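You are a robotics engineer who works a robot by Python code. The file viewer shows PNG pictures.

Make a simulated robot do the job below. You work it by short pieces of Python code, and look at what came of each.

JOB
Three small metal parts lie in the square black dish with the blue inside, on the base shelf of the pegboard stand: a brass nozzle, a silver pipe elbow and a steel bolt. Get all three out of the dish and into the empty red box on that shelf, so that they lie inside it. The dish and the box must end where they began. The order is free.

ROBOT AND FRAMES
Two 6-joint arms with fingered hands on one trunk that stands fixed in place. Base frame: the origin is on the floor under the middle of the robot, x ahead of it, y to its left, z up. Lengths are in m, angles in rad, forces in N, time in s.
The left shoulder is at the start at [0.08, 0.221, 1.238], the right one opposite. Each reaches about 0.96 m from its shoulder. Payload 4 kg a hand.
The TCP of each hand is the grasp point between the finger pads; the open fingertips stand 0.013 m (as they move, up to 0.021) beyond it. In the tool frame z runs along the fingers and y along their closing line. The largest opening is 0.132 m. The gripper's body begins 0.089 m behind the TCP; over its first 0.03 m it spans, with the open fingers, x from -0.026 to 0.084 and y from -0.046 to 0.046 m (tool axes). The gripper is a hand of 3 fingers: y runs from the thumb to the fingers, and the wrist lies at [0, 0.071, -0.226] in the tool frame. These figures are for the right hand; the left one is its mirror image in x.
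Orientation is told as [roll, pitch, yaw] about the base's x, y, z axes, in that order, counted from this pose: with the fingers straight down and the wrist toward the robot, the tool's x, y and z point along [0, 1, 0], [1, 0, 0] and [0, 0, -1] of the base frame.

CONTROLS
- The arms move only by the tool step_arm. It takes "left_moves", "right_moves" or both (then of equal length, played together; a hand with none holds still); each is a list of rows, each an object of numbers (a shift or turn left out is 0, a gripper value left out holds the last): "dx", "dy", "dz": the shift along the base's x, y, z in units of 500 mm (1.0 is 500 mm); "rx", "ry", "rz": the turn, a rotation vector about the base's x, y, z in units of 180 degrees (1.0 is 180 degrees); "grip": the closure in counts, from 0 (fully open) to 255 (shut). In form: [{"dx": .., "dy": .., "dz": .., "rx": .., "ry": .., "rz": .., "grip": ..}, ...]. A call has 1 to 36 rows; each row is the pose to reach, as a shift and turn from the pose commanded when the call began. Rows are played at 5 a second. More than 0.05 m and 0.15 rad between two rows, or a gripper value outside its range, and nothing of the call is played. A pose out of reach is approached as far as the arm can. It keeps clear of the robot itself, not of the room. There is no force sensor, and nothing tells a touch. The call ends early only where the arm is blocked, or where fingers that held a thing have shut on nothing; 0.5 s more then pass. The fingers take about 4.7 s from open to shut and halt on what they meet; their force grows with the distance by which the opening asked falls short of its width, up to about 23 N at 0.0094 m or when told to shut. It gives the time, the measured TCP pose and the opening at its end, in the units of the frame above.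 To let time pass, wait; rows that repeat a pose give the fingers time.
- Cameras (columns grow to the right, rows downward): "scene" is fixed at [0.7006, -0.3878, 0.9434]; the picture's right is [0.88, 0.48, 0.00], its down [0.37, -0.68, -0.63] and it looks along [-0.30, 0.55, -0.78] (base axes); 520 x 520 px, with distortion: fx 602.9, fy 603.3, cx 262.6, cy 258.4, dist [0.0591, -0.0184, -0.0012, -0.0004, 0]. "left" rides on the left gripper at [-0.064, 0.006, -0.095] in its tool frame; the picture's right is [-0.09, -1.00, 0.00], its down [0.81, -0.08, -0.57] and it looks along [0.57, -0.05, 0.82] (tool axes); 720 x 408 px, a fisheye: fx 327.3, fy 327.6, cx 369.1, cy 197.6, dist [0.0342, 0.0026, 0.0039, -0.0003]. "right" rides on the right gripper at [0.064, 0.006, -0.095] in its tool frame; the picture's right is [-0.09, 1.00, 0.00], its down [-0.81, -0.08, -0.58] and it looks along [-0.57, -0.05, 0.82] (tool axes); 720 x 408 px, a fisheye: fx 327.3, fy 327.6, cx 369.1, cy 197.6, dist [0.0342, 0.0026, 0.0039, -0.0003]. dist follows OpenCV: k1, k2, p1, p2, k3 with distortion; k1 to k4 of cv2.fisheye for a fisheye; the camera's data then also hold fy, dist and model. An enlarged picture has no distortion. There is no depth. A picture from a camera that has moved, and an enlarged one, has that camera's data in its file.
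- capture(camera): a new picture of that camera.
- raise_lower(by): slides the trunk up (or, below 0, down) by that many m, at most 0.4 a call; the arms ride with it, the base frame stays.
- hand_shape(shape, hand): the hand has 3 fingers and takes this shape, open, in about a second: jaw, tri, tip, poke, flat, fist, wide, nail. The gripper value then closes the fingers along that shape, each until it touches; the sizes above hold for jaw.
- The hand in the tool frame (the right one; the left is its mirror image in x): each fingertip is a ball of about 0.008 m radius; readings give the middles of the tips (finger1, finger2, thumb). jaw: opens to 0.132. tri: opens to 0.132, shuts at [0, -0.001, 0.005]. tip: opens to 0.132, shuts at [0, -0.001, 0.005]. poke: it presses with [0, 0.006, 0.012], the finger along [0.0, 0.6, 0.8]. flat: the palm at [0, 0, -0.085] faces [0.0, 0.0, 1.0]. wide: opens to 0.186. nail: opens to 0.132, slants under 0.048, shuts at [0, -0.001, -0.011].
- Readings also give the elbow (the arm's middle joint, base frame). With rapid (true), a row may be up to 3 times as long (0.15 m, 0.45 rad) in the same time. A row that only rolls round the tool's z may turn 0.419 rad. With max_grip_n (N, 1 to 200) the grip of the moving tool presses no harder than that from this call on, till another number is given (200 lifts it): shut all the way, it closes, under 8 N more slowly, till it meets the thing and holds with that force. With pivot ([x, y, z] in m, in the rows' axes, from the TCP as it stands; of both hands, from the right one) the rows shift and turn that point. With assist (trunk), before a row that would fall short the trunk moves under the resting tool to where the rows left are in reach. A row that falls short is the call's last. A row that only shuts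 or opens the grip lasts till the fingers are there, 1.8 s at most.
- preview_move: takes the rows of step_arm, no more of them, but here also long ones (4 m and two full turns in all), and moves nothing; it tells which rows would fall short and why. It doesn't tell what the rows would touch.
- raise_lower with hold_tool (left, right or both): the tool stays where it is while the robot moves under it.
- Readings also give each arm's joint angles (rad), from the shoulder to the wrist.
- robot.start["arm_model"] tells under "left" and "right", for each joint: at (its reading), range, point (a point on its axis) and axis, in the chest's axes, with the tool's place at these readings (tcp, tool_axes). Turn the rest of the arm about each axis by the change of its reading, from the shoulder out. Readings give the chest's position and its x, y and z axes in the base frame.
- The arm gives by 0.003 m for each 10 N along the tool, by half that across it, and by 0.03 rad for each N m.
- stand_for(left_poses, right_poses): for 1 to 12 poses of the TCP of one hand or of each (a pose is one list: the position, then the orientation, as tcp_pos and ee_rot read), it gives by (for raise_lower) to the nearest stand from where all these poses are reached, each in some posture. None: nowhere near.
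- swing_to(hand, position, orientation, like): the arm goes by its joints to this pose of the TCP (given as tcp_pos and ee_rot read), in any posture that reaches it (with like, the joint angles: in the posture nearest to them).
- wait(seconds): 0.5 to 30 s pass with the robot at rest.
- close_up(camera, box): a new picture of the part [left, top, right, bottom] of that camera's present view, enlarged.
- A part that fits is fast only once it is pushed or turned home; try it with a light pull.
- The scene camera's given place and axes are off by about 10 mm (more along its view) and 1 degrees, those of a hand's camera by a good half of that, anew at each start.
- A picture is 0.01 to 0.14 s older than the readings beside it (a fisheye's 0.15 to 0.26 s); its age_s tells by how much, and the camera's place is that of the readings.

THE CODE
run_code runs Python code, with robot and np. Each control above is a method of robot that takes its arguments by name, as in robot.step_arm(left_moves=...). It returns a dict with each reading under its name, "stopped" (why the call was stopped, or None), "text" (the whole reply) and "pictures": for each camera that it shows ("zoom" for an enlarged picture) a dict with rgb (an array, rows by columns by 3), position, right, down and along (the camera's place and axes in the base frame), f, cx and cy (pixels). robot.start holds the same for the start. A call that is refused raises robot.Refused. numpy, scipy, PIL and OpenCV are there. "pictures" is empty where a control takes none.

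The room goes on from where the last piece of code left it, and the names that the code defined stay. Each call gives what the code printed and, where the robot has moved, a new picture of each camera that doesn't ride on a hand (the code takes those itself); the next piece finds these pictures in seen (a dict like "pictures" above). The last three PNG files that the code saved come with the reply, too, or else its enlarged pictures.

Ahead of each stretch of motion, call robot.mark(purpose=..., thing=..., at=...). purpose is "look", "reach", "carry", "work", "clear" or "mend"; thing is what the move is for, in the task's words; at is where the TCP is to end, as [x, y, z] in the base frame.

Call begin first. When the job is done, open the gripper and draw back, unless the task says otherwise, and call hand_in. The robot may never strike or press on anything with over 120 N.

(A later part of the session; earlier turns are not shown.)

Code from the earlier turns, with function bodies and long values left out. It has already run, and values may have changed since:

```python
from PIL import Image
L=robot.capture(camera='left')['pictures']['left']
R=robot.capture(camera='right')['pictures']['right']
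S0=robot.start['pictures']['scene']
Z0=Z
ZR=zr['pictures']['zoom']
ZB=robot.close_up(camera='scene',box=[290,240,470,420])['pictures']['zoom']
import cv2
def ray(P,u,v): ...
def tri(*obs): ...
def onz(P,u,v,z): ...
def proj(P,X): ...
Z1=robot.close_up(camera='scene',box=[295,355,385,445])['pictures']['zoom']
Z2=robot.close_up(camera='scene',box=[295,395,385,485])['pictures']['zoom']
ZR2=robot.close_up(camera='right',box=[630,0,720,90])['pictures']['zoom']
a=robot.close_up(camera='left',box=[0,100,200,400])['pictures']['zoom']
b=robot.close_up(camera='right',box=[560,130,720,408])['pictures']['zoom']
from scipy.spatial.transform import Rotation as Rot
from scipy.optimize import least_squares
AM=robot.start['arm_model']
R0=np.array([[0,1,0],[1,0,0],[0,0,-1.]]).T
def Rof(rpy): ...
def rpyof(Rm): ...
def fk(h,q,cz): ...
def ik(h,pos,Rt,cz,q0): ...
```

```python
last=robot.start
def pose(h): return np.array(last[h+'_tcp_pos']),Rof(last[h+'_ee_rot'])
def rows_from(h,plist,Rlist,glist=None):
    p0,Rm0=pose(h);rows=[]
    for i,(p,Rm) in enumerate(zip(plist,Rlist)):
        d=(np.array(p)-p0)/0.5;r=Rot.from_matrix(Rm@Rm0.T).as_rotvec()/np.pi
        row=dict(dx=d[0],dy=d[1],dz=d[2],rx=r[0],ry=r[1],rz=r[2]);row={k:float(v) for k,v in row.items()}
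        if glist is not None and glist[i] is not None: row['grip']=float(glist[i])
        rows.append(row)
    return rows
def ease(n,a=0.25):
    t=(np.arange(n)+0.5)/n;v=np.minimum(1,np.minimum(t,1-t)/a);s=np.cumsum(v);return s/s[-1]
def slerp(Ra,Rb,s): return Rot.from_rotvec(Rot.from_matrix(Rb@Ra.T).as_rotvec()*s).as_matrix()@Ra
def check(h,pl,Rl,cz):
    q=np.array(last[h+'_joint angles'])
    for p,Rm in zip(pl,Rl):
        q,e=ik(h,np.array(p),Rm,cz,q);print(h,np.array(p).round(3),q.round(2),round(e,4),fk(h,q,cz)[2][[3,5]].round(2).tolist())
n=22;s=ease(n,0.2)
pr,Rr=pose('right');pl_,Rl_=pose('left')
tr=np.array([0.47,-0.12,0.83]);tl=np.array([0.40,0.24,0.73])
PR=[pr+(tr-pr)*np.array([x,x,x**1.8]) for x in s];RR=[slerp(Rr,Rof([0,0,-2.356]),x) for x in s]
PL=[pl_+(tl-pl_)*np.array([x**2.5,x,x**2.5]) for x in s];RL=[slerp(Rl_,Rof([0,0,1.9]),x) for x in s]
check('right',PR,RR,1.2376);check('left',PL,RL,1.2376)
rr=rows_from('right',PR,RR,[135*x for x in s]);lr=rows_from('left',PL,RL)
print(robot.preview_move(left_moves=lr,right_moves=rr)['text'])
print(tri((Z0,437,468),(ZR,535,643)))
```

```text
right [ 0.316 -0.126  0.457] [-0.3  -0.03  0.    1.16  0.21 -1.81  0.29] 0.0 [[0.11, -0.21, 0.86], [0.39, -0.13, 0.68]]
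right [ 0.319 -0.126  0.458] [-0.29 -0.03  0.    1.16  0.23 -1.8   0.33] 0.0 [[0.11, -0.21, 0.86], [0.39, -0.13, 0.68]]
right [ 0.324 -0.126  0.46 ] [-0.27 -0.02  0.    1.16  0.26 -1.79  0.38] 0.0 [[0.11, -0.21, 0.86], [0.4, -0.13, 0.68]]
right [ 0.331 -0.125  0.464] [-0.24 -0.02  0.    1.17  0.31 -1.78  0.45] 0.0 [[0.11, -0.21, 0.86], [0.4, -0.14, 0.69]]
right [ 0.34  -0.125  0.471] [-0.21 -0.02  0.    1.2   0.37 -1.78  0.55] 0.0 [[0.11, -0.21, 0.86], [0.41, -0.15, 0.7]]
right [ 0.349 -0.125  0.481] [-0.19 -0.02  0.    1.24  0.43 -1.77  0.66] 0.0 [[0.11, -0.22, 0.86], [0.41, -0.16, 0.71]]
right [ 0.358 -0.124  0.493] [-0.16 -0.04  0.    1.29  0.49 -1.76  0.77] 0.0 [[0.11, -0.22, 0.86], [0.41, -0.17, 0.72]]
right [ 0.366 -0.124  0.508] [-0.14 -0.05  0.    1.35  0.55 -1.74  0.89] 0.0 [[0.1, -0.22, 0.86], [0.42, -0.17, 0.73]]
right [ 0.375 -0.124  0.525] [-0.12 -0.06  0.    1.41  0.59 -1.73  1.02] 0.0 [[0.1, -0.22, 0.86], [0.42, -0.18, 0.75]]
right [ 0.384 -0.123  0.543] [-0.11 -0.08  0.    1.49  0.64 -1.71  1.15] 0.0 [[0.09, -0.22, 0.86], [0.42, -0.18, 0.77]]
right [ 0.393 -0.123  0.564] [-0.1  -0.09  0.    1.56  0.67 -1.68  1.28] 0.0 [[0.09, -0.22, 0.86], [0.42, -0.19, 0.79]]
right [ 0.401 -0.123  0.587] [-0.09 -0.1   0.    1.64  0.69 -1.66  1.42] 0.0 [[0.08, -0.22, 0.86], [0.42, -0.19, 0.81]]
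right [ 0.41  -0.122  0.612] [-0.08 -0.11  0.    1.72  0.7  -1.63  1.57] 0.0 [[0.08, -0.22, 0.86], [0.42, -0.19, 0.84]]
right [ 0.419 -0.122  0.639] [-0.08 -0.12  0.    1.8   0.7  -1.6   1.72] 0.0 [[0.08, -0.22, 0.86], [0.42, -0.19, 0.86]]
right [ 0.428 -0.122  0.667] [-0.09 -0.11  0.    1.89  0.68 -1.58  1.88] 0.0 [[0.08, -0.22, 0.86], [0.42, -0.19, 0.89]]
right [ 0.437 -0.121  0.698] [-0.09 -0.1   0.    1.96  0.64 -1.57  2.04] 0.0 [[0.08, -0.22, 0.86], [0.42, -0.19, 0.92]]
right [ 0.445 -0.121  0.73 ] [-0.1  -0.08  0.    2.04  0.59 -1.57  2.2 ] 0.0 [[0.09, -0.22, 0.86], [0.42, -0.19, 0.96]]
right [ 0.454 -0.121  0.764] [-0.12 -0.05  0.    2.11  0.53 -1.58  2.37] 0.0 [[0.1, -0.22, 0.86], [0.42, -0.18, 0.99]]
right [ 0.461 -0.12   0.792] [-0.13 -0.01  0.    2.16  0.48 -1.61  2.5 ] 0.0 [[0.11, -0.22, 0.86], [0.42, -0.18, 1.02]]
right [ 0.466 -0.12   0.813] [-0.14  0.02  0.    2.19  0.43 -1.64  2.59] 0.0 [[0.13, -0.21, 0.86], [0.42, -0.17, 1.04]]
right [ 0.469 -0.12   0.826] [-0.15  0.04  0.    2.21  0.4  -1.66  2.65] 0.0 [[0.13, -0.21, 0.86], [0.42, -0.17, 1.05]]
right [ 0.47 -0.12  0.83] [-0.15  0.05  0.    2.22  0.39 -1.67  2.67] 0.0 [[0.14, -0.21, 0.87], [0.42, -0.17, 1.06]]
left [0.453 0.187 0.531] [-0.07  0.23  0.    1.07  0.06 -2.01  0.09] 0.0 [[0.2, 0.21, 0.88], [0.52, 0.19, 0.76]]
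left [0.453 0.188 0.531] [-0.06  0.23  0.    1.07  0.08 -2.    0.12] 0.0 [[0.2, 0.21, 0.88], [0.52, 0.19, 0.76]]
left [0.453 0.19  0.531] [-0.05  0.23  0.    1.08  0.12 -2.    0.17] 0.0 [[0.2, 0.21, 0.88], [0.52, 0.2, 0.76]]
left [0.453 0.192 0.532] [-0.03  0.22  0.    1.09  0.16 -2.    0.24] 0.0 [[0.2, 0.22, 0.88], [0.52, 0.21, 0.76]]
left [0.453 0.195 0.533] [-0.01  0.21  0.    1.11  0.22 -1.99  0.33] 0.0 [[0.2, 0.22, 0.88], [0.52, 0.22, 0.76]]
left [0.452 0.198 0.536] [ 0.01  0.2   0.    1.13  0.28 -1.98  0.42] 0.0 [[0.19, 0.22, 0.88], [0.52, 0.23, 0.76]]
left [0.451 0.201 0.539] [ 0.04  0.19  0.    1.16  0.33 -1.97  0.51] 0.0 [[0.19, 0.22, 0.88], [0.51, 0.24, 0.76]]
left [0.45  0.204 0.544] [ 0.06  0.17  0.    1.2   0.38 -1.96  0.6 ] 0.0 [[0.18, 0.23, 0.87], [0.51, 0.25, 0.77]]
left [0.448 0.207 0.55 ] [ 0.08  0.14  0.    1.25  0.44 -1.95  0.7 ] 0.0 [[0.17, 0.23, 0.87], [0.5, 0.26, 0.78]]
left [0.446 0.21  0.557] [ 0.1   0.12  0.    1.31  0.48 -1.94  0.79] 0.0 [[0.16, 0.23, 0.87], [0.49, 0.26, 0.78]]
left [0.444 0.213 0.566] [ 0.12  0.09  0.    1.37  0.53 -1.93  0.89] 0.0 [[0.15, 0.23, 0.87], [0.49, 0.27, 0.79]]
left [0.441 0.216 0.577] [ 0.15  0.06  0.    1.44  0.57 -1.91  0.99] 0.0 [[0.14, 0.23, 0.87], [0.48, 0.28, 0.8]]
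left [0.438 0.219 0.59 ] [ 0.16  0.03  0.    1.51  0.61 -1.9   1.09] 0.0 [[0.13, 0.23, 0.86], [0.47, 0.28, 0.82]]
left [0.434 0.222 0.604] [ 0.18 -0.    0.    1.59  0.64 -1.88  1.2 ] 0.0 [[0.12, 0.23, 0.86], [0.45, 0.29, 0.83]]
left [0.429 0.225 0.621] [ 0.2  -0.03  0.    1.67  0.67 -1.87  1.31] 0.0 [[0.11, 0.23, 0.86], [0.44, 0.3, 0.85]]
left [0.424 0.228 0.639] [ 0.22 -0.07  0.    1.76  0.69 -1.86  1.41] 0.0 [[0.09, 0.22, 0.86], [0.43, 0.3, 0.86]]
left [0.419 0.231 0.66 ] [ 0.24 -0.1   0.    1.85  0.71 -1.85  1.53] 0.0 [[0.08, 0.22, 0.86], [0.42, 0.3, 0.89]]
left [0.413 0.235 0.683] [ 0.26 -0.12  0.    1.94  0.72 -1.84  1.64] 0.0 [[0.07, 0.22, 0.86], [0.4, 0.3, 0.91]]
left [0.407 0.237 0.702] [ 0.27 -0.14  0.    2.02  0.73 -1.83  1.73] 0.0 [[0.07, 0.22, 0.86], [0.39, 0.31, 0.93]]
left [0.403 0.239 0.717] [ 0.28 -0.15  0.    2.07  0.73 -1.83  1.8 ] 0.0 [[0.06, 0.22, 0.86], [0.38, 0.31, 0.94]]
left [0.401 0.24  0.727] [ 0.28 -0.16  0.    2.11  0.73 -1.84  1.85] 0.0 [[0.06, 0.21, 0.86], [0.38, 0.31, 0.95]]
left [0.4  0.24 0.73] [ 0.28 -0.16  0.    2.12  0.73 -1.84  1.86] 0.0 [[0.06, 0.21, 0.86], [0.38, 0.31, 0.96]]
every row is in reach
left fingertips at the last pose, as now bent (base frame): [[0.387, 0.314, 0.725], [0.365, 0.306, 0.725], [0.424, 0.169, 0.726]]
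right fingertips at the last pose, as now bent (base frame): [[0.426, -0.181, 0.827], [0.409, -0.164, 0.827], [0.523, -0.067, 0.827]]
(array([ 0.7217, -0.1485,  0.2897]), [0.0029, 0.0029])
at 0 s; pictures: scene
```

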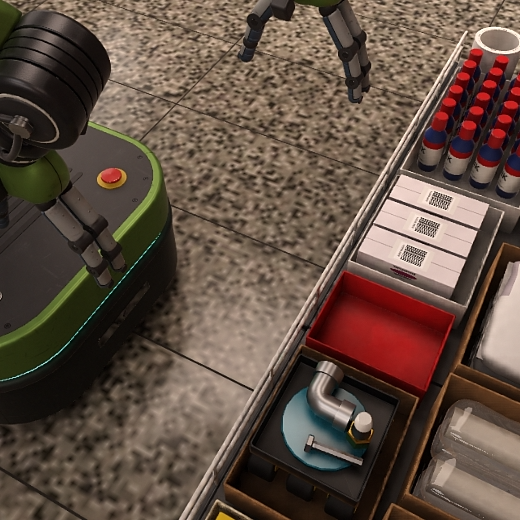

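```python
tr=np.array([0.48,-0.12,0.80]);tl=np.array([0.40,0.24,0.70])
PR=[pr+(tr-pr)*np.array([x,x,x**1.5]) for x in s]
PL=[pl_+(tl-pl_)*np.array([x**2.5,x,x**2.5]) for x in s]
rr=rows_from('right',PR,RR,[135*x for x in s]);lr=rows_from('left',PL,RL)
robot.mark(purpose='reach',thing='silver pipe elbow',at=tr.tolist())
last=robot.step_arm(left_moves=lr,right_moves=rr);print(last['text'])
ok=last['stopped'] is None and np.linalg.norm(np.array(last['right_tcp_pos'])-tr)<0.01 and np.linalg.norm(np.array(last['left_tcp_pos'])-tl)<0.01
def cap(cam,name=None):
    P=robot.capture(camera=cam)['pictures'][cam]
    if name: Image.fromarray(P['rgb']).save(name)
    return P
def zoom(cam,box,name=None):
    P=robot.close_up(camera=cam,box=[int(b) for b in box])['pictures']['zoom']
    if name: Image.fromarray(P['rgb']).save(name)
    return P
R1=cap('right','r.png');L1=cap('left','l.png');print(ok)
```

```text
clock: 5.8
left_tcp_pos: [0.4006, 0.2408, 0.7006]
left_ee_rot: [0.008, 0.004, 1.903]
left_opening: 0.1318
left_shape: jaw
left_fingertips: [[-0.012, 0.0733, 0.0053], [0.012, 0.0744, 0.0049], [0.0005, -0.0752, 0.004]]
left_joint angles: [0.288, -0.176, 0.0, 2.046, 0.719, -1.773, 1.803]
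left_elbow: [0.0547, 0.2111, 0.8636]
right_tcp_pos: [0.4805, -0.1195, 0.802]
right_ee_rot: [0.001, -0.006, -2.351]
right_opening: 0.0621
right_shape: jaw
right_fingertips: [[0.0116, 0.0389, 0.005], [-0.0118, 0.0388, 0.0051], [0.0002, -0.0402, 0.0041]]
right_joint angles: [-0.147, 0.031, 0.0, 2.143, 0.393, -1.587, 2.625]
right_elbow: [0.1283, -0.2115, 0.8632]
left joints allow a turn about the tool's z of: [0.349, -1.047]
right joints allow a turn about the tool's z of: [0.349, -0.873]
trunk travel left (down, up): [-0.491, 0.349]
chest position: [0.0032, -0.0003, 1.2376]
chest axes: [[1.0, 0.0, -0.0015], [0.0, 1.0, -0.0002], [0.0015, 0.0002, 1.0]]
True
at 6 s; pictures: scene, r.png, l.png
```

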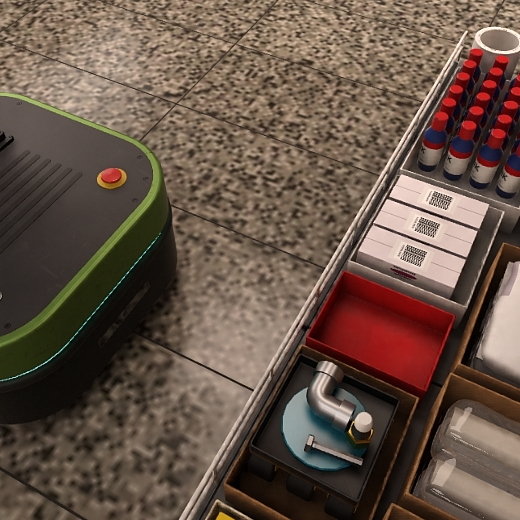

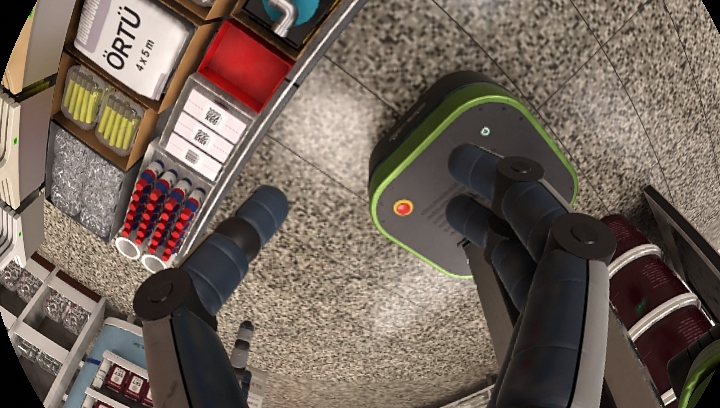

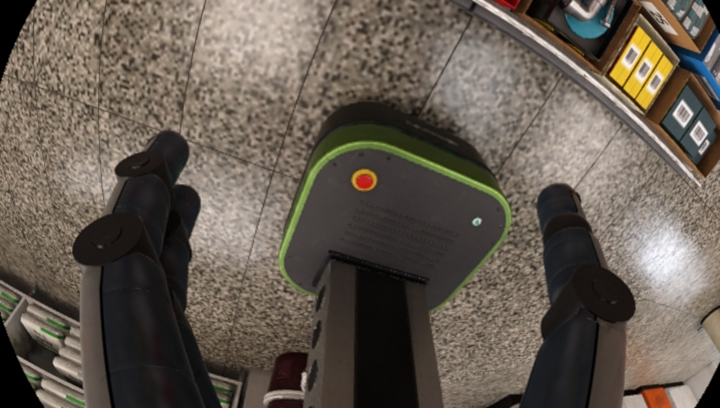

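```python
H1=zoom('right',[10,0,260,260],'h1.png')
robot.mark(purpose='reach',thing='silver pipe elbow',at=[0.48,-0.12,0.40])
last=robot.raise_lower(by=-0.4);print(last['text'])
R2=cap('right','r.png');H2=zoom('right',[10,60,260,330],'h2.png')
```

```text
clock: 11.4
left_tcp_pos: [0.4012, 0.2408, 0.3013]
left_ee_rot: [0.005, 0.004, 1.902]
left_opening: 0.1318
left_shape: jaw
left_fingertips: [[-0.012, 0.0733, 0.0053], [0.012, 0.0744, 0.0049], [0.0005, -0.0752, 0.004]]
left_joint angles: [0.288, -0.175, 0.0, 2.046, 0.719, -1.773, 1.803]
left_elbow: [0.0511, 0.2146, 0.4627]
right_tcp_pos: [0.4787, -0.1216, 0.401]
right_ee_rot: [0.001, -0.006, -2.351]
right_opening: 0.0621
right_shape: jaw
right_fingertips: [[0.0116, 0.0389, 0.005], [-0.0118, 0.0388, 0.0051], [0.0002, -0.0402, 0.0041]]
right_joint angles: [-0.145, 0.033, 0.0, 2.142, 0.394, -1.587, 2.623]
right_elbow: [0.1303, -0.2146, 0.4636]
trunk travel left (down, up): [-0.091, 0.749]
chest position: [0.001, -0.0003, 0.8398]
chest axes: [[1.0, 0.0, -0.0015], [0.0, 1.0, -0.0002], [0.0015, 0.0002, 1.0]]
at 11 s; pictures: scene, h1.png, r.png, h2.png
```

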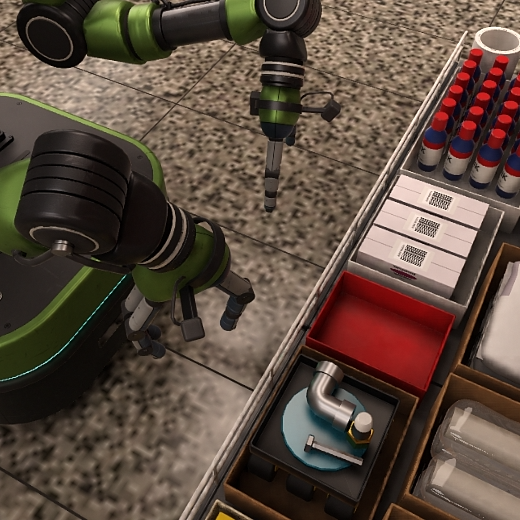

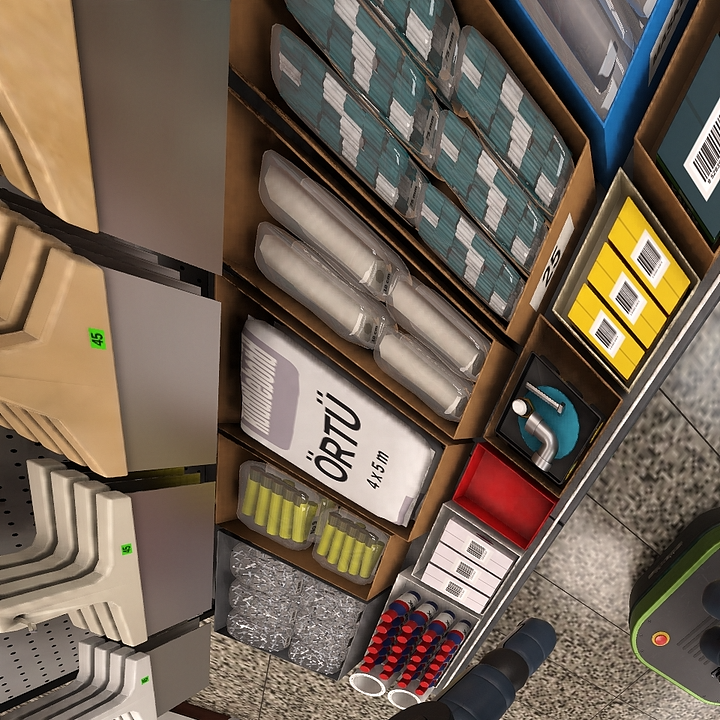

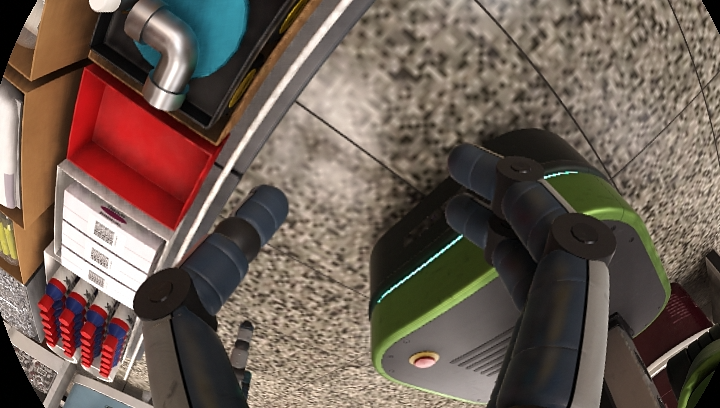

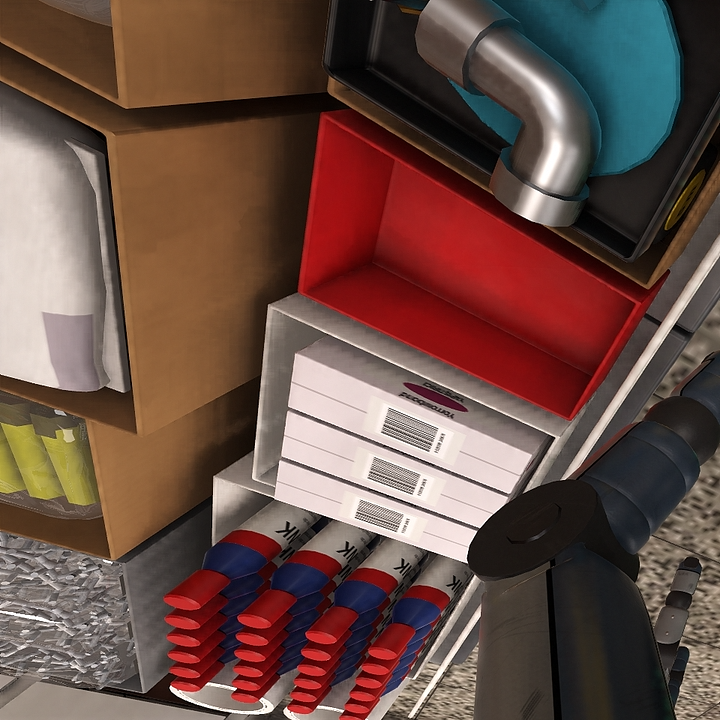

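```python
for z in [0.35,0.45,0.55,0.65]: print(onz(H1,219,380,z),onz(H1,225,150,z))
H3=zoom('right',[100,0,290,130],'h3.png')
print({k:v for k,v in H3.items() if k!='rgb'})
print('inner corner',onz(Z1,395/2,460/2,0.28))
```

```text
[0.996 0.164 0.35 ] [ 0.9967 -0.0776  0.35  ]
[0.909  0.1033 0.45  ] [ 0.9095 -0.0941  0.45  ]
[0.8219 0.0426 0.55  ] [ 0.8223 -0.1106  0.55  ]
[ 0.7349 -0.0181  0.65  ] [ 0.7352 -0.1271  0.65  ]
{'position': array([ 0.5191, -0.1697,  0.4967]), 'right': array([-0.7672, -0.6414,  0.0061]), 'down': array([-0.5222,  0.6302,  0.5747]), 'along': array([-0.3723,  0.4377, -0.8184]), 'f': 752.0, 'cx': 907.4, 'cy': 772.6, 'age_s': 0.228}
inner corner [ 0.6139 -0.0609  0.28  ]
at 11 s; pictures: h3.png
```

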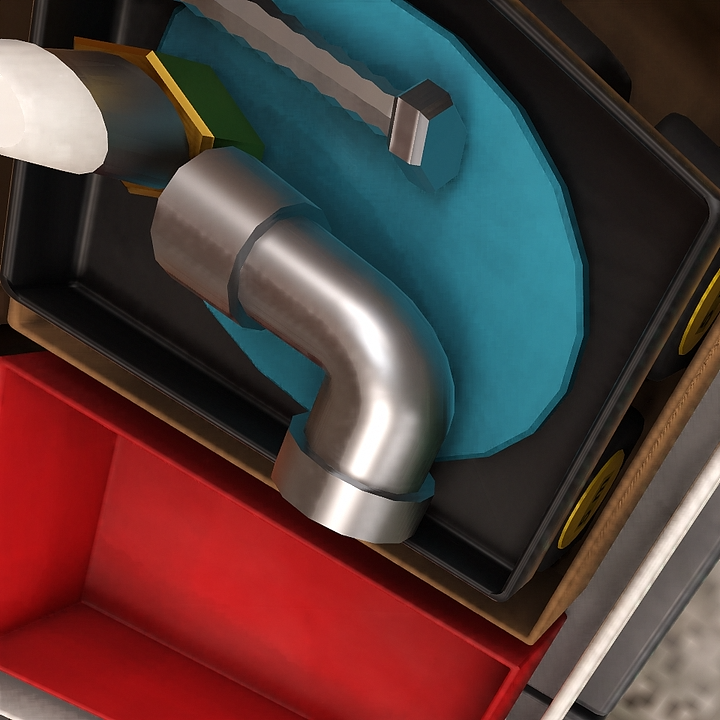

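```python
print('corner',tri((Z1,395/2,460/2),(H3,327,370),(ZR2,408,546)))
print('A',tri((Z0,172,43),(H3,503,597),(ZR,337,409)),'D',tri((Z0,28,305),(H3,719,197),(ZR,243,668)))
from scipy.interpolate import PchipInterpolator
def path(h,wps,Rt=None,grip=None,step=0.02,n=None,rs=(0,1),gs=(0,1),g0=None,blend=0.03,a=0.3):
    p0,Rm0=pose(h);W=[p0]+[np.array(w,float) for w in wps]
    pts=[W[0]]
    for i in range(1,len(W)-1):
        u=W[i-1]-W[i];v=W[i+1]-W[i];lu,lv=np.linalg.norm(u),np.linalg.norm(v)
        A=W[i]+u/lu*min(blend,lu/2);B=W[i]+v/lv*min(blend,lv/2)
        pts+=[(1-t)**2*A+2*t*(1-t)*W[i]+t*t*B for t in np.linspace(0,1,12)]
    pts.append(W[-1]);pts=np.array(pts)
    c=np.r_[0,np.cumsum(np.linalg.norm(np.diff(pts,axis=0),axis=1))]
    if Rt is None: Rt=Rm0
    ang=Rot.from_matrix(Rt@Rm0.T).magnitude()
    if n is None: n=int(max(2,np.ceil(c[-1]/step/(1-a)),np.ceil(ang/(rs[1]-rs[0])/0.135/(1-a))))
    s=ease(n,a)
    P=[np.array([np.interp(x*c[-1],c,pts[:,k]) for k in range(3)]) for x in s]
    Rl=[slerp(Rm0,Rt,np.clip((x-rs[0])/(rs[1]-rs[0]),0,1)) for x in s]
    G=None
    if grip is not None:
        if g0 is None: g0=grip
        G=[g0+(grip-g0)*np.clip((x-gs[0])/(gs[1]-gs[0]),0,1) for x in s]
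    return rows_from(h,P,Rl,G)
def show():
    print({k:last[k] for k in ['stopped','clock','right_tcp_pos','right_ee_rot','right_opening','right_fingertips','right_joint angles','chest position']})
def go(rows,**k):
    global last
    last=robot.step_arm(right_moves=rows,**k);show()
    if last['stopped']: print(last['text'])
t=[0.604,-0.074,0.335]
robot.mark(purpose='reach',thing='silver pipe elbow',at=t)
go(path('right',[[0.585,-0.081,0.37],t],Rof([0,0,-2.356]),step=0.025))
R3=cap('right','r.png')
H4=zoom('right',[240,0,500,230],'h4.png')
```

```text
corner (array([ 0.6128, -0.0617,  0.2834]), [0.0016, 0.0039, 0.0033])
A (array([ 0.5554, -0.0206,  0.2661]), [0.0001, 0.0043, 0.0042]) D (array([ 0.5574, -0.1538,  0.2673]), [0.0016, 0.0055, 0.0041])
{'stopped': None, 'clock': 13.7, 'right_tcp_pos': [0.6035, -0.0735, 0.3354], 'right_ee_rot': [-0.001, -0.001, -2.36], 'right_opening': 0.0623, 'right_fingertips': [[0.0116, 0.0389, 0.005], [-0.0118, 0.0388, 0.0051], [0.0002, -0.0402, 0.0041]], 'right_joint angles': [-0.202, 0.297, 0.0, 1.592, 0.374, -1.295, 2.571], 'chest position': [0.0014, -0.0002, 0.8398]}
at 14 s; pictures: scene, r.png, h4.png
```

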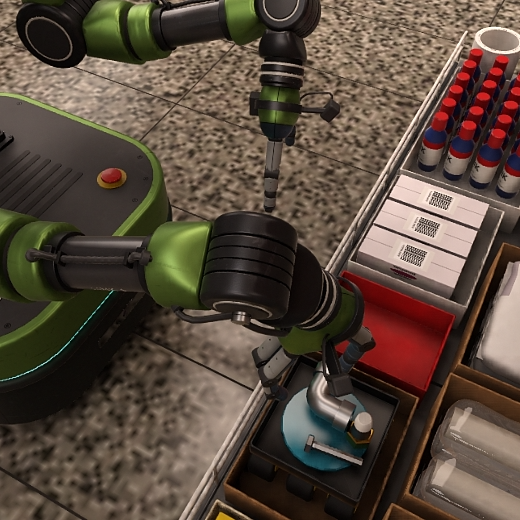

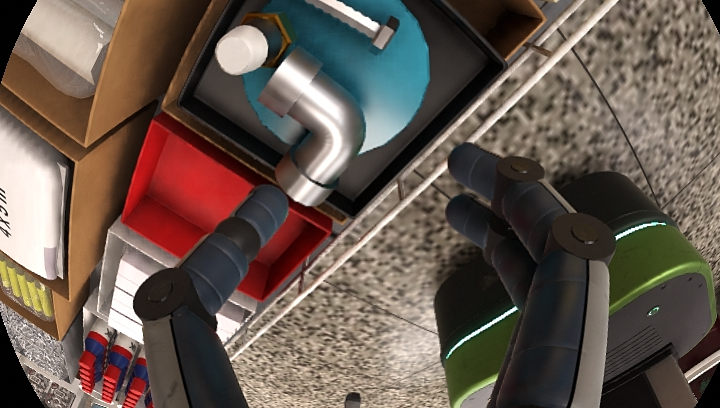

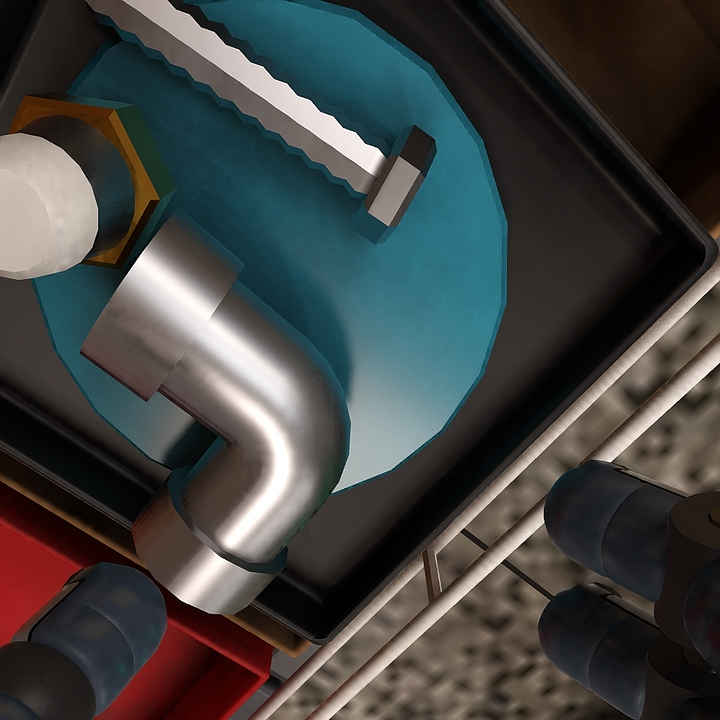

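```python
st4=last
def tipsW(st,h='right'):
    return np.array(st[h+'_tcp_pos'])+np.array(st[h+'_fingertips'])@Rof(st[h+'_ee_rot']).T
for t_ in tipsW(last): print(t_,proj(H4,t_),H4['f']*0.008/np.linalg.norm(t_-H4['position']))
H5=zoom('right',[205,0,335,110],'h5.png')
H6=zoom('right',[240,120,510,260])
im=H6['rgb'].copy();im=np.clip(im.astype(float)*1.6,0,255).astype(np.uint8);im=cv2.resize(im,None,fx=2,fy=2,interpolation=cv2.INTER_CUBIC)
for t_ in tipsW(last):
    c=proj(H6,t_);r=H6['f']*0.008/((t_-H6['position'])@H6['along']);print(c*2,r*2);cv2.circle(im,tuple((c*2).round().astype(int).tolist()),int(2*r),(255,255,0),1)
Image.fromarray(im).save('h6.png')
Z3=zoom('scene',[245,320,375,450],'z3.png')
for t_ in tipsW(last): print(proj(Z3,t_))
```

```text
[ 0.5841 -0.1091  0.3304] [612.7987 477.2962] 52.17559657983568
[ 0.5676 -0.0925  0.3304] [597.614  607.7208] 47.220513160127595
[ 0.6322 -0.0453  0.3313] [ 96.4429 587.5579] 48.21979007259192
[1229.7636  513.5057] 118.50365645250359
[1197.4001  791.4829] 105.54104316948307
[129.2421 748.5091] 108.61526719983804
[180.4506 309.6065]
[155.1093 236.1126]
[433.3458 200.6206]
at 14 s; pictures: h5.png, h6.png, z3.png
```

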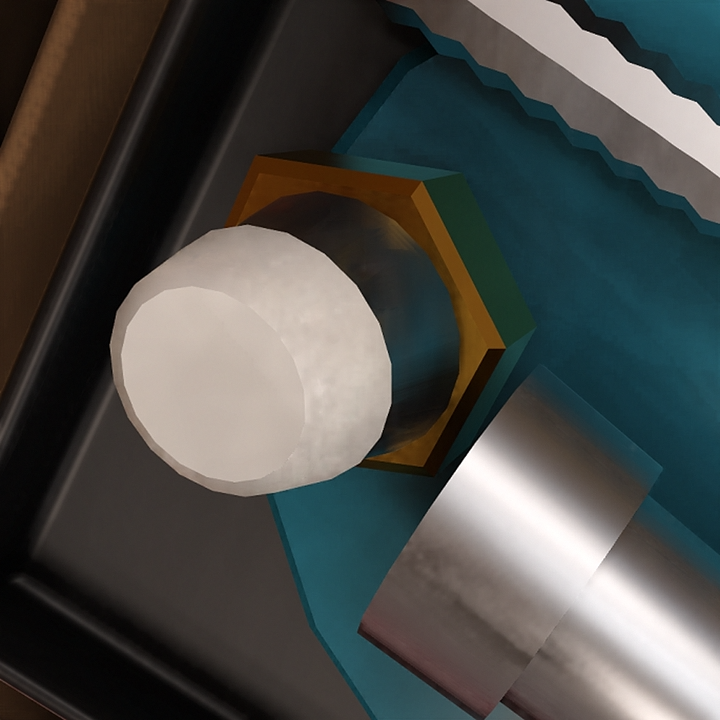

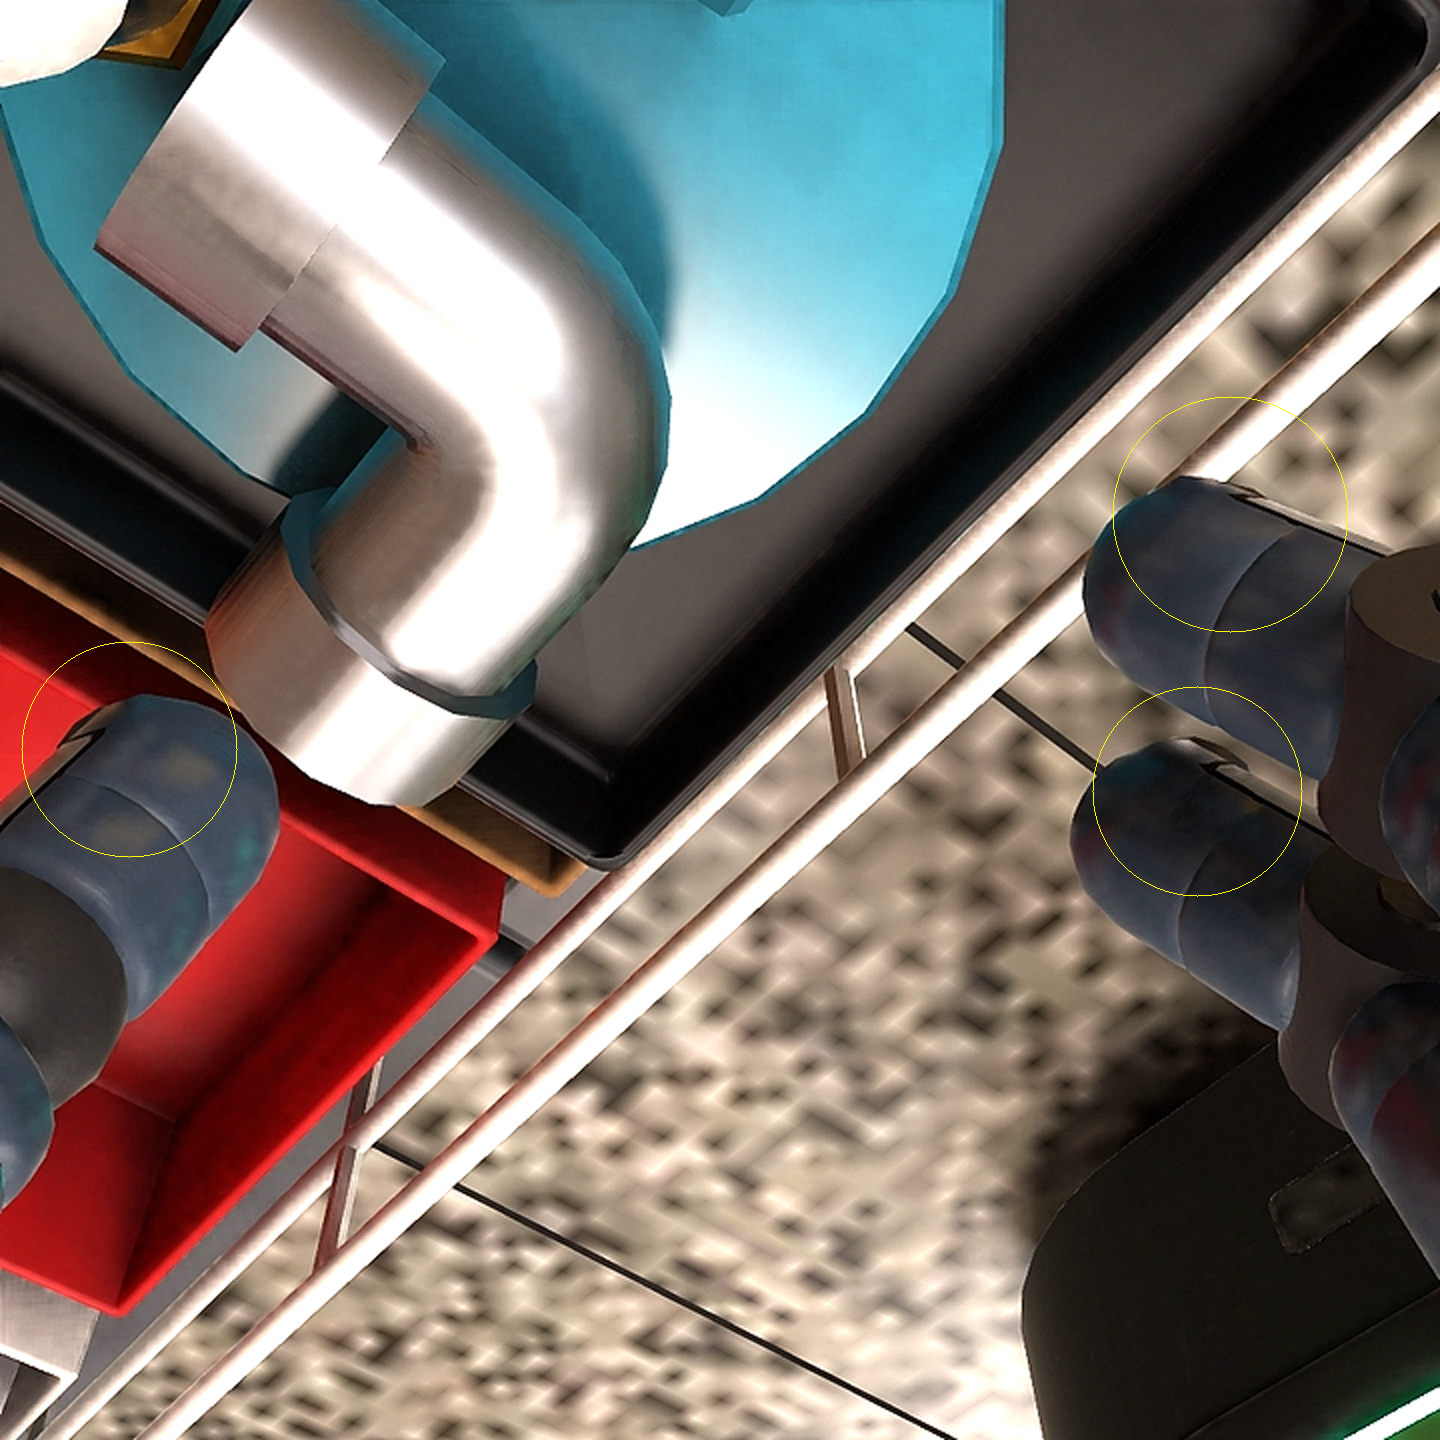

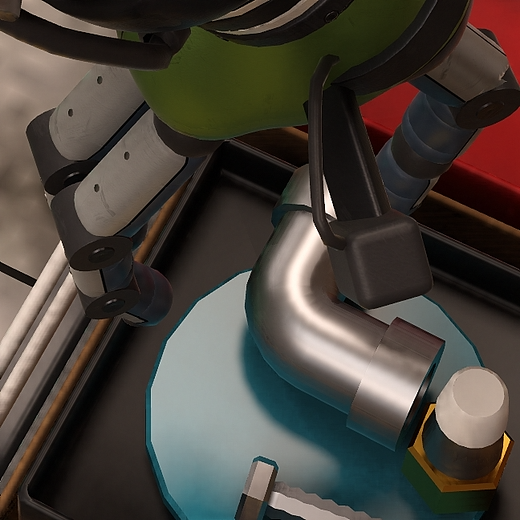

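```python
def corr(P,x):
    Q=dict(P);M=np.array([P['right'],P['down'],P['along']]).T
    M2=M@Rot.from_rotvec(x[3:6]).as_matrix()
    Q['position']=np.array(P['position'])+M@x[:3];Q['right'],Q['down'],Q['along']=M2.T
    return Q
def isS(P): return abs(P['position'][2]-0.9434)<1e-4 and abs(P['position'][1]+0.3878)<1e-4
OBS={
'A':[(Z0,173,44),(ZR,337,410),(H3,503,597),(H4,322,640)],
'D':[(Z0,30,305),(ZR,243,668),(H3,717,198),(H4,717,250)],
'B':[(Z0,460,173),(ZR,612,379),(H2,324,68),(R3,177,103)],
'C':[(Z0,338,468),(ZR,437,649),(H1,532,353)],
'h1':[(Z2,183/2,587/2),(H4,400,156),(H3,402,97)],
'h2':[(Z2,137/2,568/2),(H4,419,170),(H3,421,114)],
'h3':[(Z2,171/2,470/2),(H4,387,226),(H3,411,165)],
'h4':[(Z2,215/2,488/2),(H4,368,212),(H3,389,153)],
'boxnr':[(ZB,49,281),(ZR,309,316),(H3,521,667),(H6,492/2,937/2),(H1,558,500)],
'boxnl':[(ZB,158,88),(H6,120/2,1316/2),(H2,570,420),(H1,526,550)],
'boxfl':[(ZB,477,217),(H2,298,292),(R3,121,221),(H1,453,499)],
'boxfr':[(ZB,390,436),(ZR,650,266),(H2,322,112),(H1,477,443)],
'cardA':[(Z0,177,16),(ZR,299,356),(H3,531,645),(H4,304,656)],
'n1':[(Z2,708/2,543/2),(H4,111,109),(H3,147,55),(H5,411,196)],
'n2':[(Z2,618/2,428/2),(H4,153,199),(H3,203,136),(H5,488,349)],
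'n3':[(Z2,851/2,536/2),(H5,259,173)],
'ntop':[(Z2,807/2,270/2),(H5,213,385),(H1,518,406)],
}
KN=[]
t4=tipsW(st4);t0=tipsW(robot.start)
KN+=[(H6,1195/2,588/2,t4[0],0.001),(H6,1170/2,842/2,t4[1],0.001),(H6,175/2,798/2,t4[2],0.001),(R,550,156,t0[0],0.0015),(R,194,209,t0[2],0.0015),(Z3,143,296,t4[0],0.002)]
def BA():
    names=list(OBS);X0=np.array([tri(*OBS[n])[0] for n in names])
    def f(x):
        r=[x[:6]/np.array([.005,.005,.008,.01,.01,.01]),x[6:12]/np.array([.01,.01,.015,.017,.017,.017])]
        def e(P,u,v,X,s):
            o,d=ray(corr(P,x[6:12] if isS(P) else x[:6]),u,v);return np.cross(d,X-o)/s
        for i,n in enumerate(names):
            for P,u,v in OBS[n]: r.append(e(P,u,v,x[12+3*i:15+3*i],0.001 if isS(P) else 0.0005+0.003*np.linalg.norm(X0[i]-P['position'])))
        for P,u,v,X,s in KN: r.append(e(P,u,v,X,s))
        return np.concatenate(r)
    s=least_squares(f,np.r_[np.zeros(12),X0.ravel()],x_scale=0.01,loss='soft_l1')
    return s.x[:6],s.x[6:12],dict(zip(names,s.x[12:].reshape(-1,3)))
xh,xs,PT=BA();print(xh,xs)
def C(P): return corr(P,xs if isS(P) else xh)
for n in OBS: print(n,PT[n],tri(*[(C(P),u,v) for P,u,v in OBS[n]])[1])
for P,u,v,X,s_ in KN: print(u,v,proj(C(P),X))
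```

```text
[ 0.0005 -0.0033 -0.008   0.0064 -0.0023  0.0035] [ 0.0061 -0.0086 -0.0181 -0.0125  0.0069  0.007 ]
A [ 0.5665 -0.0137  0.2546] [0.0004, 0.0002, 0.0004, 0.0002]
D [ 0.5676 -0.1537  0.2578] [0.0003, 0.0002, 0.0004, 0.0003]
B [ 0.7052 -0.0155  0.2587] [0.0009, 0.001, 0.0003, 0.001]
C [ 0.7054 -0.1538  0.257 ] [0.0016, 0.0008, 0.002]
h1 [ 0.6326 -0.1238  0.266 ] [0.0004, 0.0001, 0.0002]
h2 [ 0.6279 -0.1242  0.2664] [0.0001, 0.0004, 0.0003]
h3 [ 0.6265 -0.1129  0.266 ] [0.0, 0.0001, 0.0001]
h4 [ 0.6312 -0.1124  0.2661] [0.0003, 0.0003, 0.0005]
boxnr [0.5564 0.0325 0.222 ] [0.0021, 0.0023, 0.0022, 0.0032, 0.0074]
boxnl [0.5568 0.1671 0.2222] [0.0008, 0.0008, 0.0009, 0.0013]
boxfl [0.731  0.1657 0.2235] [0.0012, 0.0012, 0.0011, 0.0014]
boxfr [0.7308 0.032  0.2222] [0.0014, 0.0006, 0.0003, 0.0018]
cardA [0.5552 0.0154 0.2267] [0.0008, 0.0003, 0.0013, 0.0013]
n1 [ 0.6786 -0.0951  0.2679] [0.0003, 0.001, 0.0003, 0.0005]
n2 [ 0.6655 -0.0875  0.2673] [0.0002, 0.0003, 0.0003, 0.0002]
n3 [ 0.6913 -0.0869  0.2674] [0.0003, 0.0003]
ntop [ 0.6779 -0.0807  0.3061] [0.0007, 0.0005, 0.0009]
597.5 294.0 [594.5851 292.3945]
585.0 421.0 [582.3136 419.7522]
87.5 399.0 [ 81.1202 401.8668]
550 156 [553.548  156.0515]
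194 209 [198.4354 209.7301]
143 296 [142.8669 293.1332]
at 14 s; pictures: none, as the robot has not moved
```

```python
v4=[(441,74),(486,143),(507,224),(506,303),(483,375),(441,432),(391,472)]
v3=[(464,41),(520,97),(560,169),(584,249),(584,328),(567,397),(531,440),(482,459)]
for a in v4:
    res=[tri((C(H4),*a),(C(H3),*b)) for b in v3];res=[r for r in res if 0.235<r[0][2]<0.265 and r[1][0]<0.0015];print(a,res)
# elbow x-leg collar: axis points
print('collar outer end',tri((C(H4),(178+80)/2,(210+353)/2),(C(Z1),(711+568)/4,(583+899)/4),(C(H3),197,208)))
print('collar inner end',tri((C(H4),(243+147)/2,(263+402)/2),(C(Z1),(571+425)/4,(512+828)/4),(C(H3),280,265)))
zc=0.265
for n,uv in dict(c1=(178,210),c2=(80,353),c3=(243,263),c4=(147,402),p_in=(158,390),p_out=(236,281),corner=(222,440),o1=(322,353),o2=(340,385),o3=(351,424),o4=(347,462),o5=(333,492),o6=(285,548),i2=(190,468),k1=(133,530),k2=(288,562)).items(): print(n,onz(C(H4),*uv,zc))
print('scene corner',onz(C(Z1),410/2,465/2,zc),onz(C(Z1),131/2,480/2,zc),onz(C(Z1),160/2,580/2,zc),onz(C(Z1),230/2,680/2,zc))
def ortho(P,z,x0=0.55,x1=0.72,y0=-0.17,y1=0.0,res=0.0002):
    P=C(P);xs_=np.arange(x0,x1,res);ys_=np.arange(y1,y0,-res);X,Y=np.meshgrid(xs_,ys_)
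    D=np.stack([X,Y,np.full_like(X,z)],-1)-P['position']
    w=D@P['along'];u=P['cx']+P['f']*(D@P['right'])/w;v=P['cy']+P['f']*(D@P['down'])/w
    im=cv2.remap(P['rgb'],u.astype(np.float32),v.astype(np.float32),cv2.INTER_LINEAR)
    for x in np.arange(x0,x1,0.01):
        i=int(round((x-x0)/res));im[::4,min(i,im.shape[1]-1)]=(255,255,0);cv2.putText(im,'%.2f'%x,(i,12),0,0.4,(255,255,255))
    for y in np.arange(y1,y0,-0.01):
        i=int(round((y1-y)/res));im[min(i,im.shape[0]-1),::4]=(255,255,0);cv2.putText(im,'%.2f'%y,(0,i),0,0.4,(255,255,255))
    return im
Image.fromarray(np.hstack([ortho(H4,zc),ortho(Z0,zc)])).save('o.png')
```

```text
(441, 74) [(array([ 0.6338, -0.1396,  0.2453]), [0.0001, 0.0001])]
(486, 143) [(array([ 0.6184, -0.1377,  0.2458]), [0.0011, 0.0011])]
(507, 224) []
(506, 303) []
(483, 375) [(array([ 0.5833, -0.1012,  0.2457]), [0.0009, 0.0009])]
(441, 432) [(array([ 0.5798, -0.0814,  0.2432]), [0.0004, 0.0004])]
(391, 472) [(array([ 0.5829, -0.0639,  0.2447]), [0.0011, 0.0011])]
collar outer end (array([ 0.6615, -0.0727,  0.2705]), [0.0005, 0.0006, 0.0003])
collar inner end (array([ 0.6451, -0.071 ,  0.2663]), [0.0003, 0.0002, 0.0001])
c1 [ 0.6607 -0.0886  0.265 ]
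c2 [ 0.6624 -0.0503  0.265 ]
c3 [ 0.645  -0.0886  0.265 ]
c4 [ 0.6452 -0.0499  0.265 ]
p_in [ 0.6447 -0.0539  0.265 ]
p_out [ 0.6441 -0.0848  0.265 ]
corner [ 0.6266 -0.0529  0.265 ]
o1 [ 0.6209 -0.0842  0.265 ]
o2 [ 0.6132 -0.0811  0.265 ]
o3 [ 0.6054 -0.0754  0.265 ]
o4 [ 0.6001 -0.0673  0.265 ]
o5 [ 0.5977 -0.0588  0.265 ]
o6 [ 0.5973 -0.0382  0.265 ]
i2 [ 0.6286 -0.042   0.265 ]
k1 [ 0.6306 -0.018   0.265 ]
k2 [ 0.5942 -0.0352  0.265 ]
scene corner [ 0.6272 -0.0534  0.265 ] [ 0.6014 -0.0691  0.265 ] [ 0.609  -0.0781  0.265 ] [ 0.6204 -0.0849  0.265 ]
at 14 s; pictures: o.png
```

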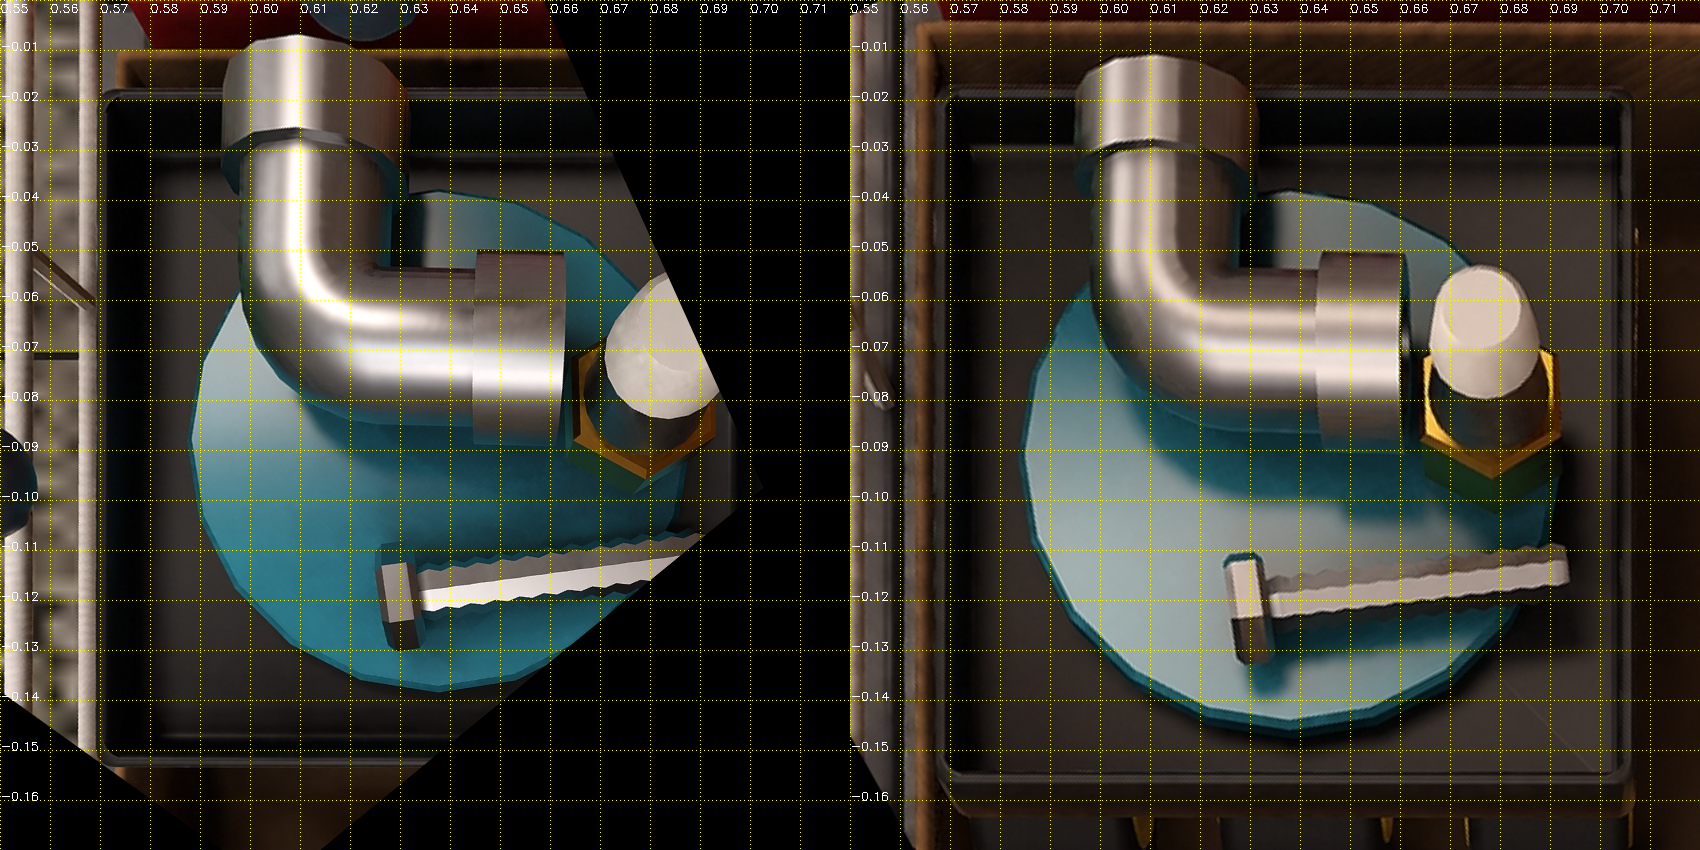

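```python
t=[0.6178,-0.0628,0.266]
robot.mark(purpose='reach',thing='silver pipe elbow',at=t)
go(path('right',[[t[0],t[1],0.308],t],Rof([0,0,-2.356]),step=0.014,blend=0.018,grip=145,g0=135))
R4=cap('right','r.png');H7=zoom('right',[220,40,520,300],'h7.png');st7=last
```

```text
{'stopped': None, 'clock': 15.8, 'right_tcp_pos': [0.6173, -0.0628, 0.2662], 'right_ee_rot': [-0.001, 0.002, -2.361], 'right_opening': 0.0574, 'right_fingertips': [[0.012, 0.0368, 0.0057], [-0.0123, 0.0367, 0.0062], [0.0006, -0.0381, 0.0043]], 'right_joint angles': [-0.22, 0.321, 0.0, 1.353, 0.396, -1.089, 2.501], 'chest position': [0.0013, -0.0002, 0.8398]}
at 16 s; pictures: scene, r.png, h7.png
```

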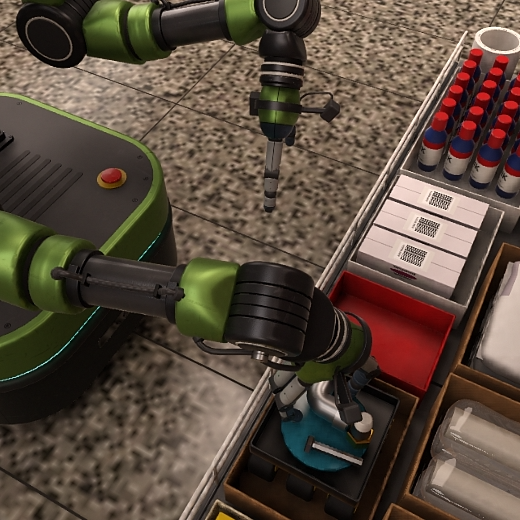

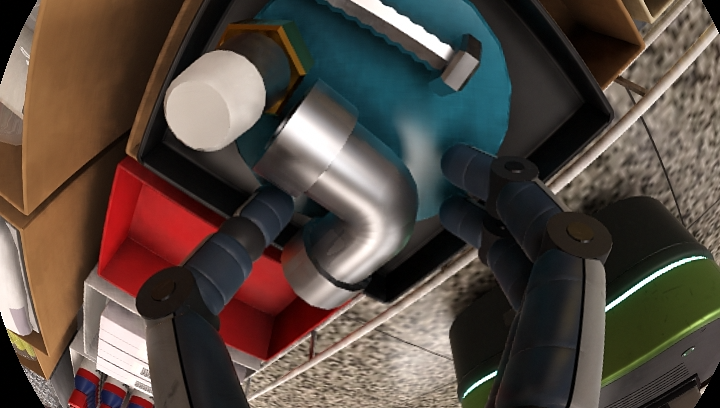

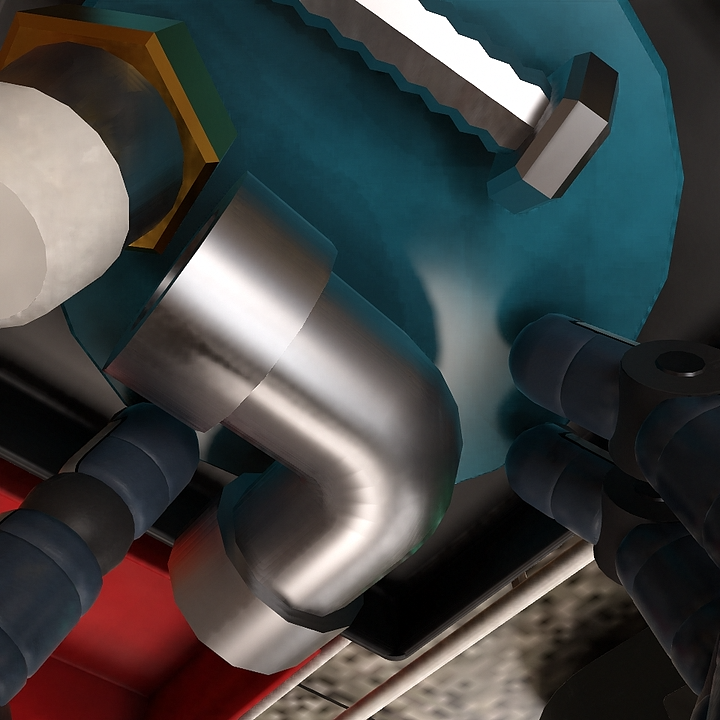

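```python
new={'h1':(575,99),'h2':(608,122),'h3':(552,198),'h4':(521,177),'n1':(144,43),'n2':(206,162)}
for n,uv in new.items(): print(n,uv,proj(C(H7),PT[n]));OBS[n].append((H7,*uv))
OBS['ntop'].append((R4,193,111))
xh,xs,PT=BA();print(xh,xs);print(PT)
print(onz(C(H7),318,480,0.265))
robot.mark(purpose='reach',thing='silver pipe elbow',at=t)
go([{'grip':255},{'grip':255}],max_grip_n=18)
R5=cap('right','r.png')
```

```text
h1 (575, 99) [558.8848  91.7444]
h2 (608, 122) [585.0735 113.9944]
h3 (552, 198) [529.734  187.1211]
h4 (521, 177) [504.0875 168.6899]
n1 (144, 43) [139.7419  34.122 ]
n2 (206, 162) [199.023 152.718]
[ 0.0003 -0.0034 -0.008   0.0059 -0.0016  0.0033] [ 0.0042 -0.0097 -0.0152 -0.0138  0.0093  0.0071]
{'A': array([ 0.5664, -0.0136,  0.2547]), 'D': array([ 0.5674, -0.1535,  0.2583]), 'B': array([ 0.7046, -0.0157,  0.2592]), 'C': array([ 0.7044, -0.1535,  0.258 ]), 'h1': array([ 0.6319, -0.1242,  0.2687]), 'h2': array([ 0.6271, -0.1248,  0.2701]), 'h3': array([ 0.6256, -0.1138,  0.27  ]), 'h4': array([ 0.6304, -0.113 ,  0.2692]), 'boxnr': array([0.5562, 0.0325, 0.2221]), 'boxnl': array([0.5567, 0.1669, 0.2222]), 'boxfl': array([0.7305, 0.1653, 0.2237]), 'boxfr': array([0.7301, 0.0319, 0.2227]), 'cardA': array([0.555 , 0.0155, 0.2268]), 'n1': array([ 0.678 , -0.0951,  0.2691]), 'n2': array([ 0.6648, -0.0878,  0.269 ]), 'n3': array([ 0.6905, -0.0876,  0.2704]), 'ntop': array([ 0.6773, -0.0819,  0.3093])}
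[ 0.6171 -0.0504  0.265 ]
{'stopped': None, 'clock': 17.3, 'right_tcp_pos': [0.6178, -0.0627, 0.2658], 'right_ee_rot': [0.004, -0.001, -2.355], 'right_opening': 0.0394, 'right_fingertips': [[0.0129, 0.0293, 0.0047], [-0.0121, 0.0277, 0.005], [0.0006, -0.0251, 0.0026]], 'right_joint angles': [-0.22, 0.323, 0.0, 1.349, 0.398, -1.089, 2.494], 'chest position': [0.0013, -0.0002, 0.8397]}
at 17 s; pictures: scene, r.png
```

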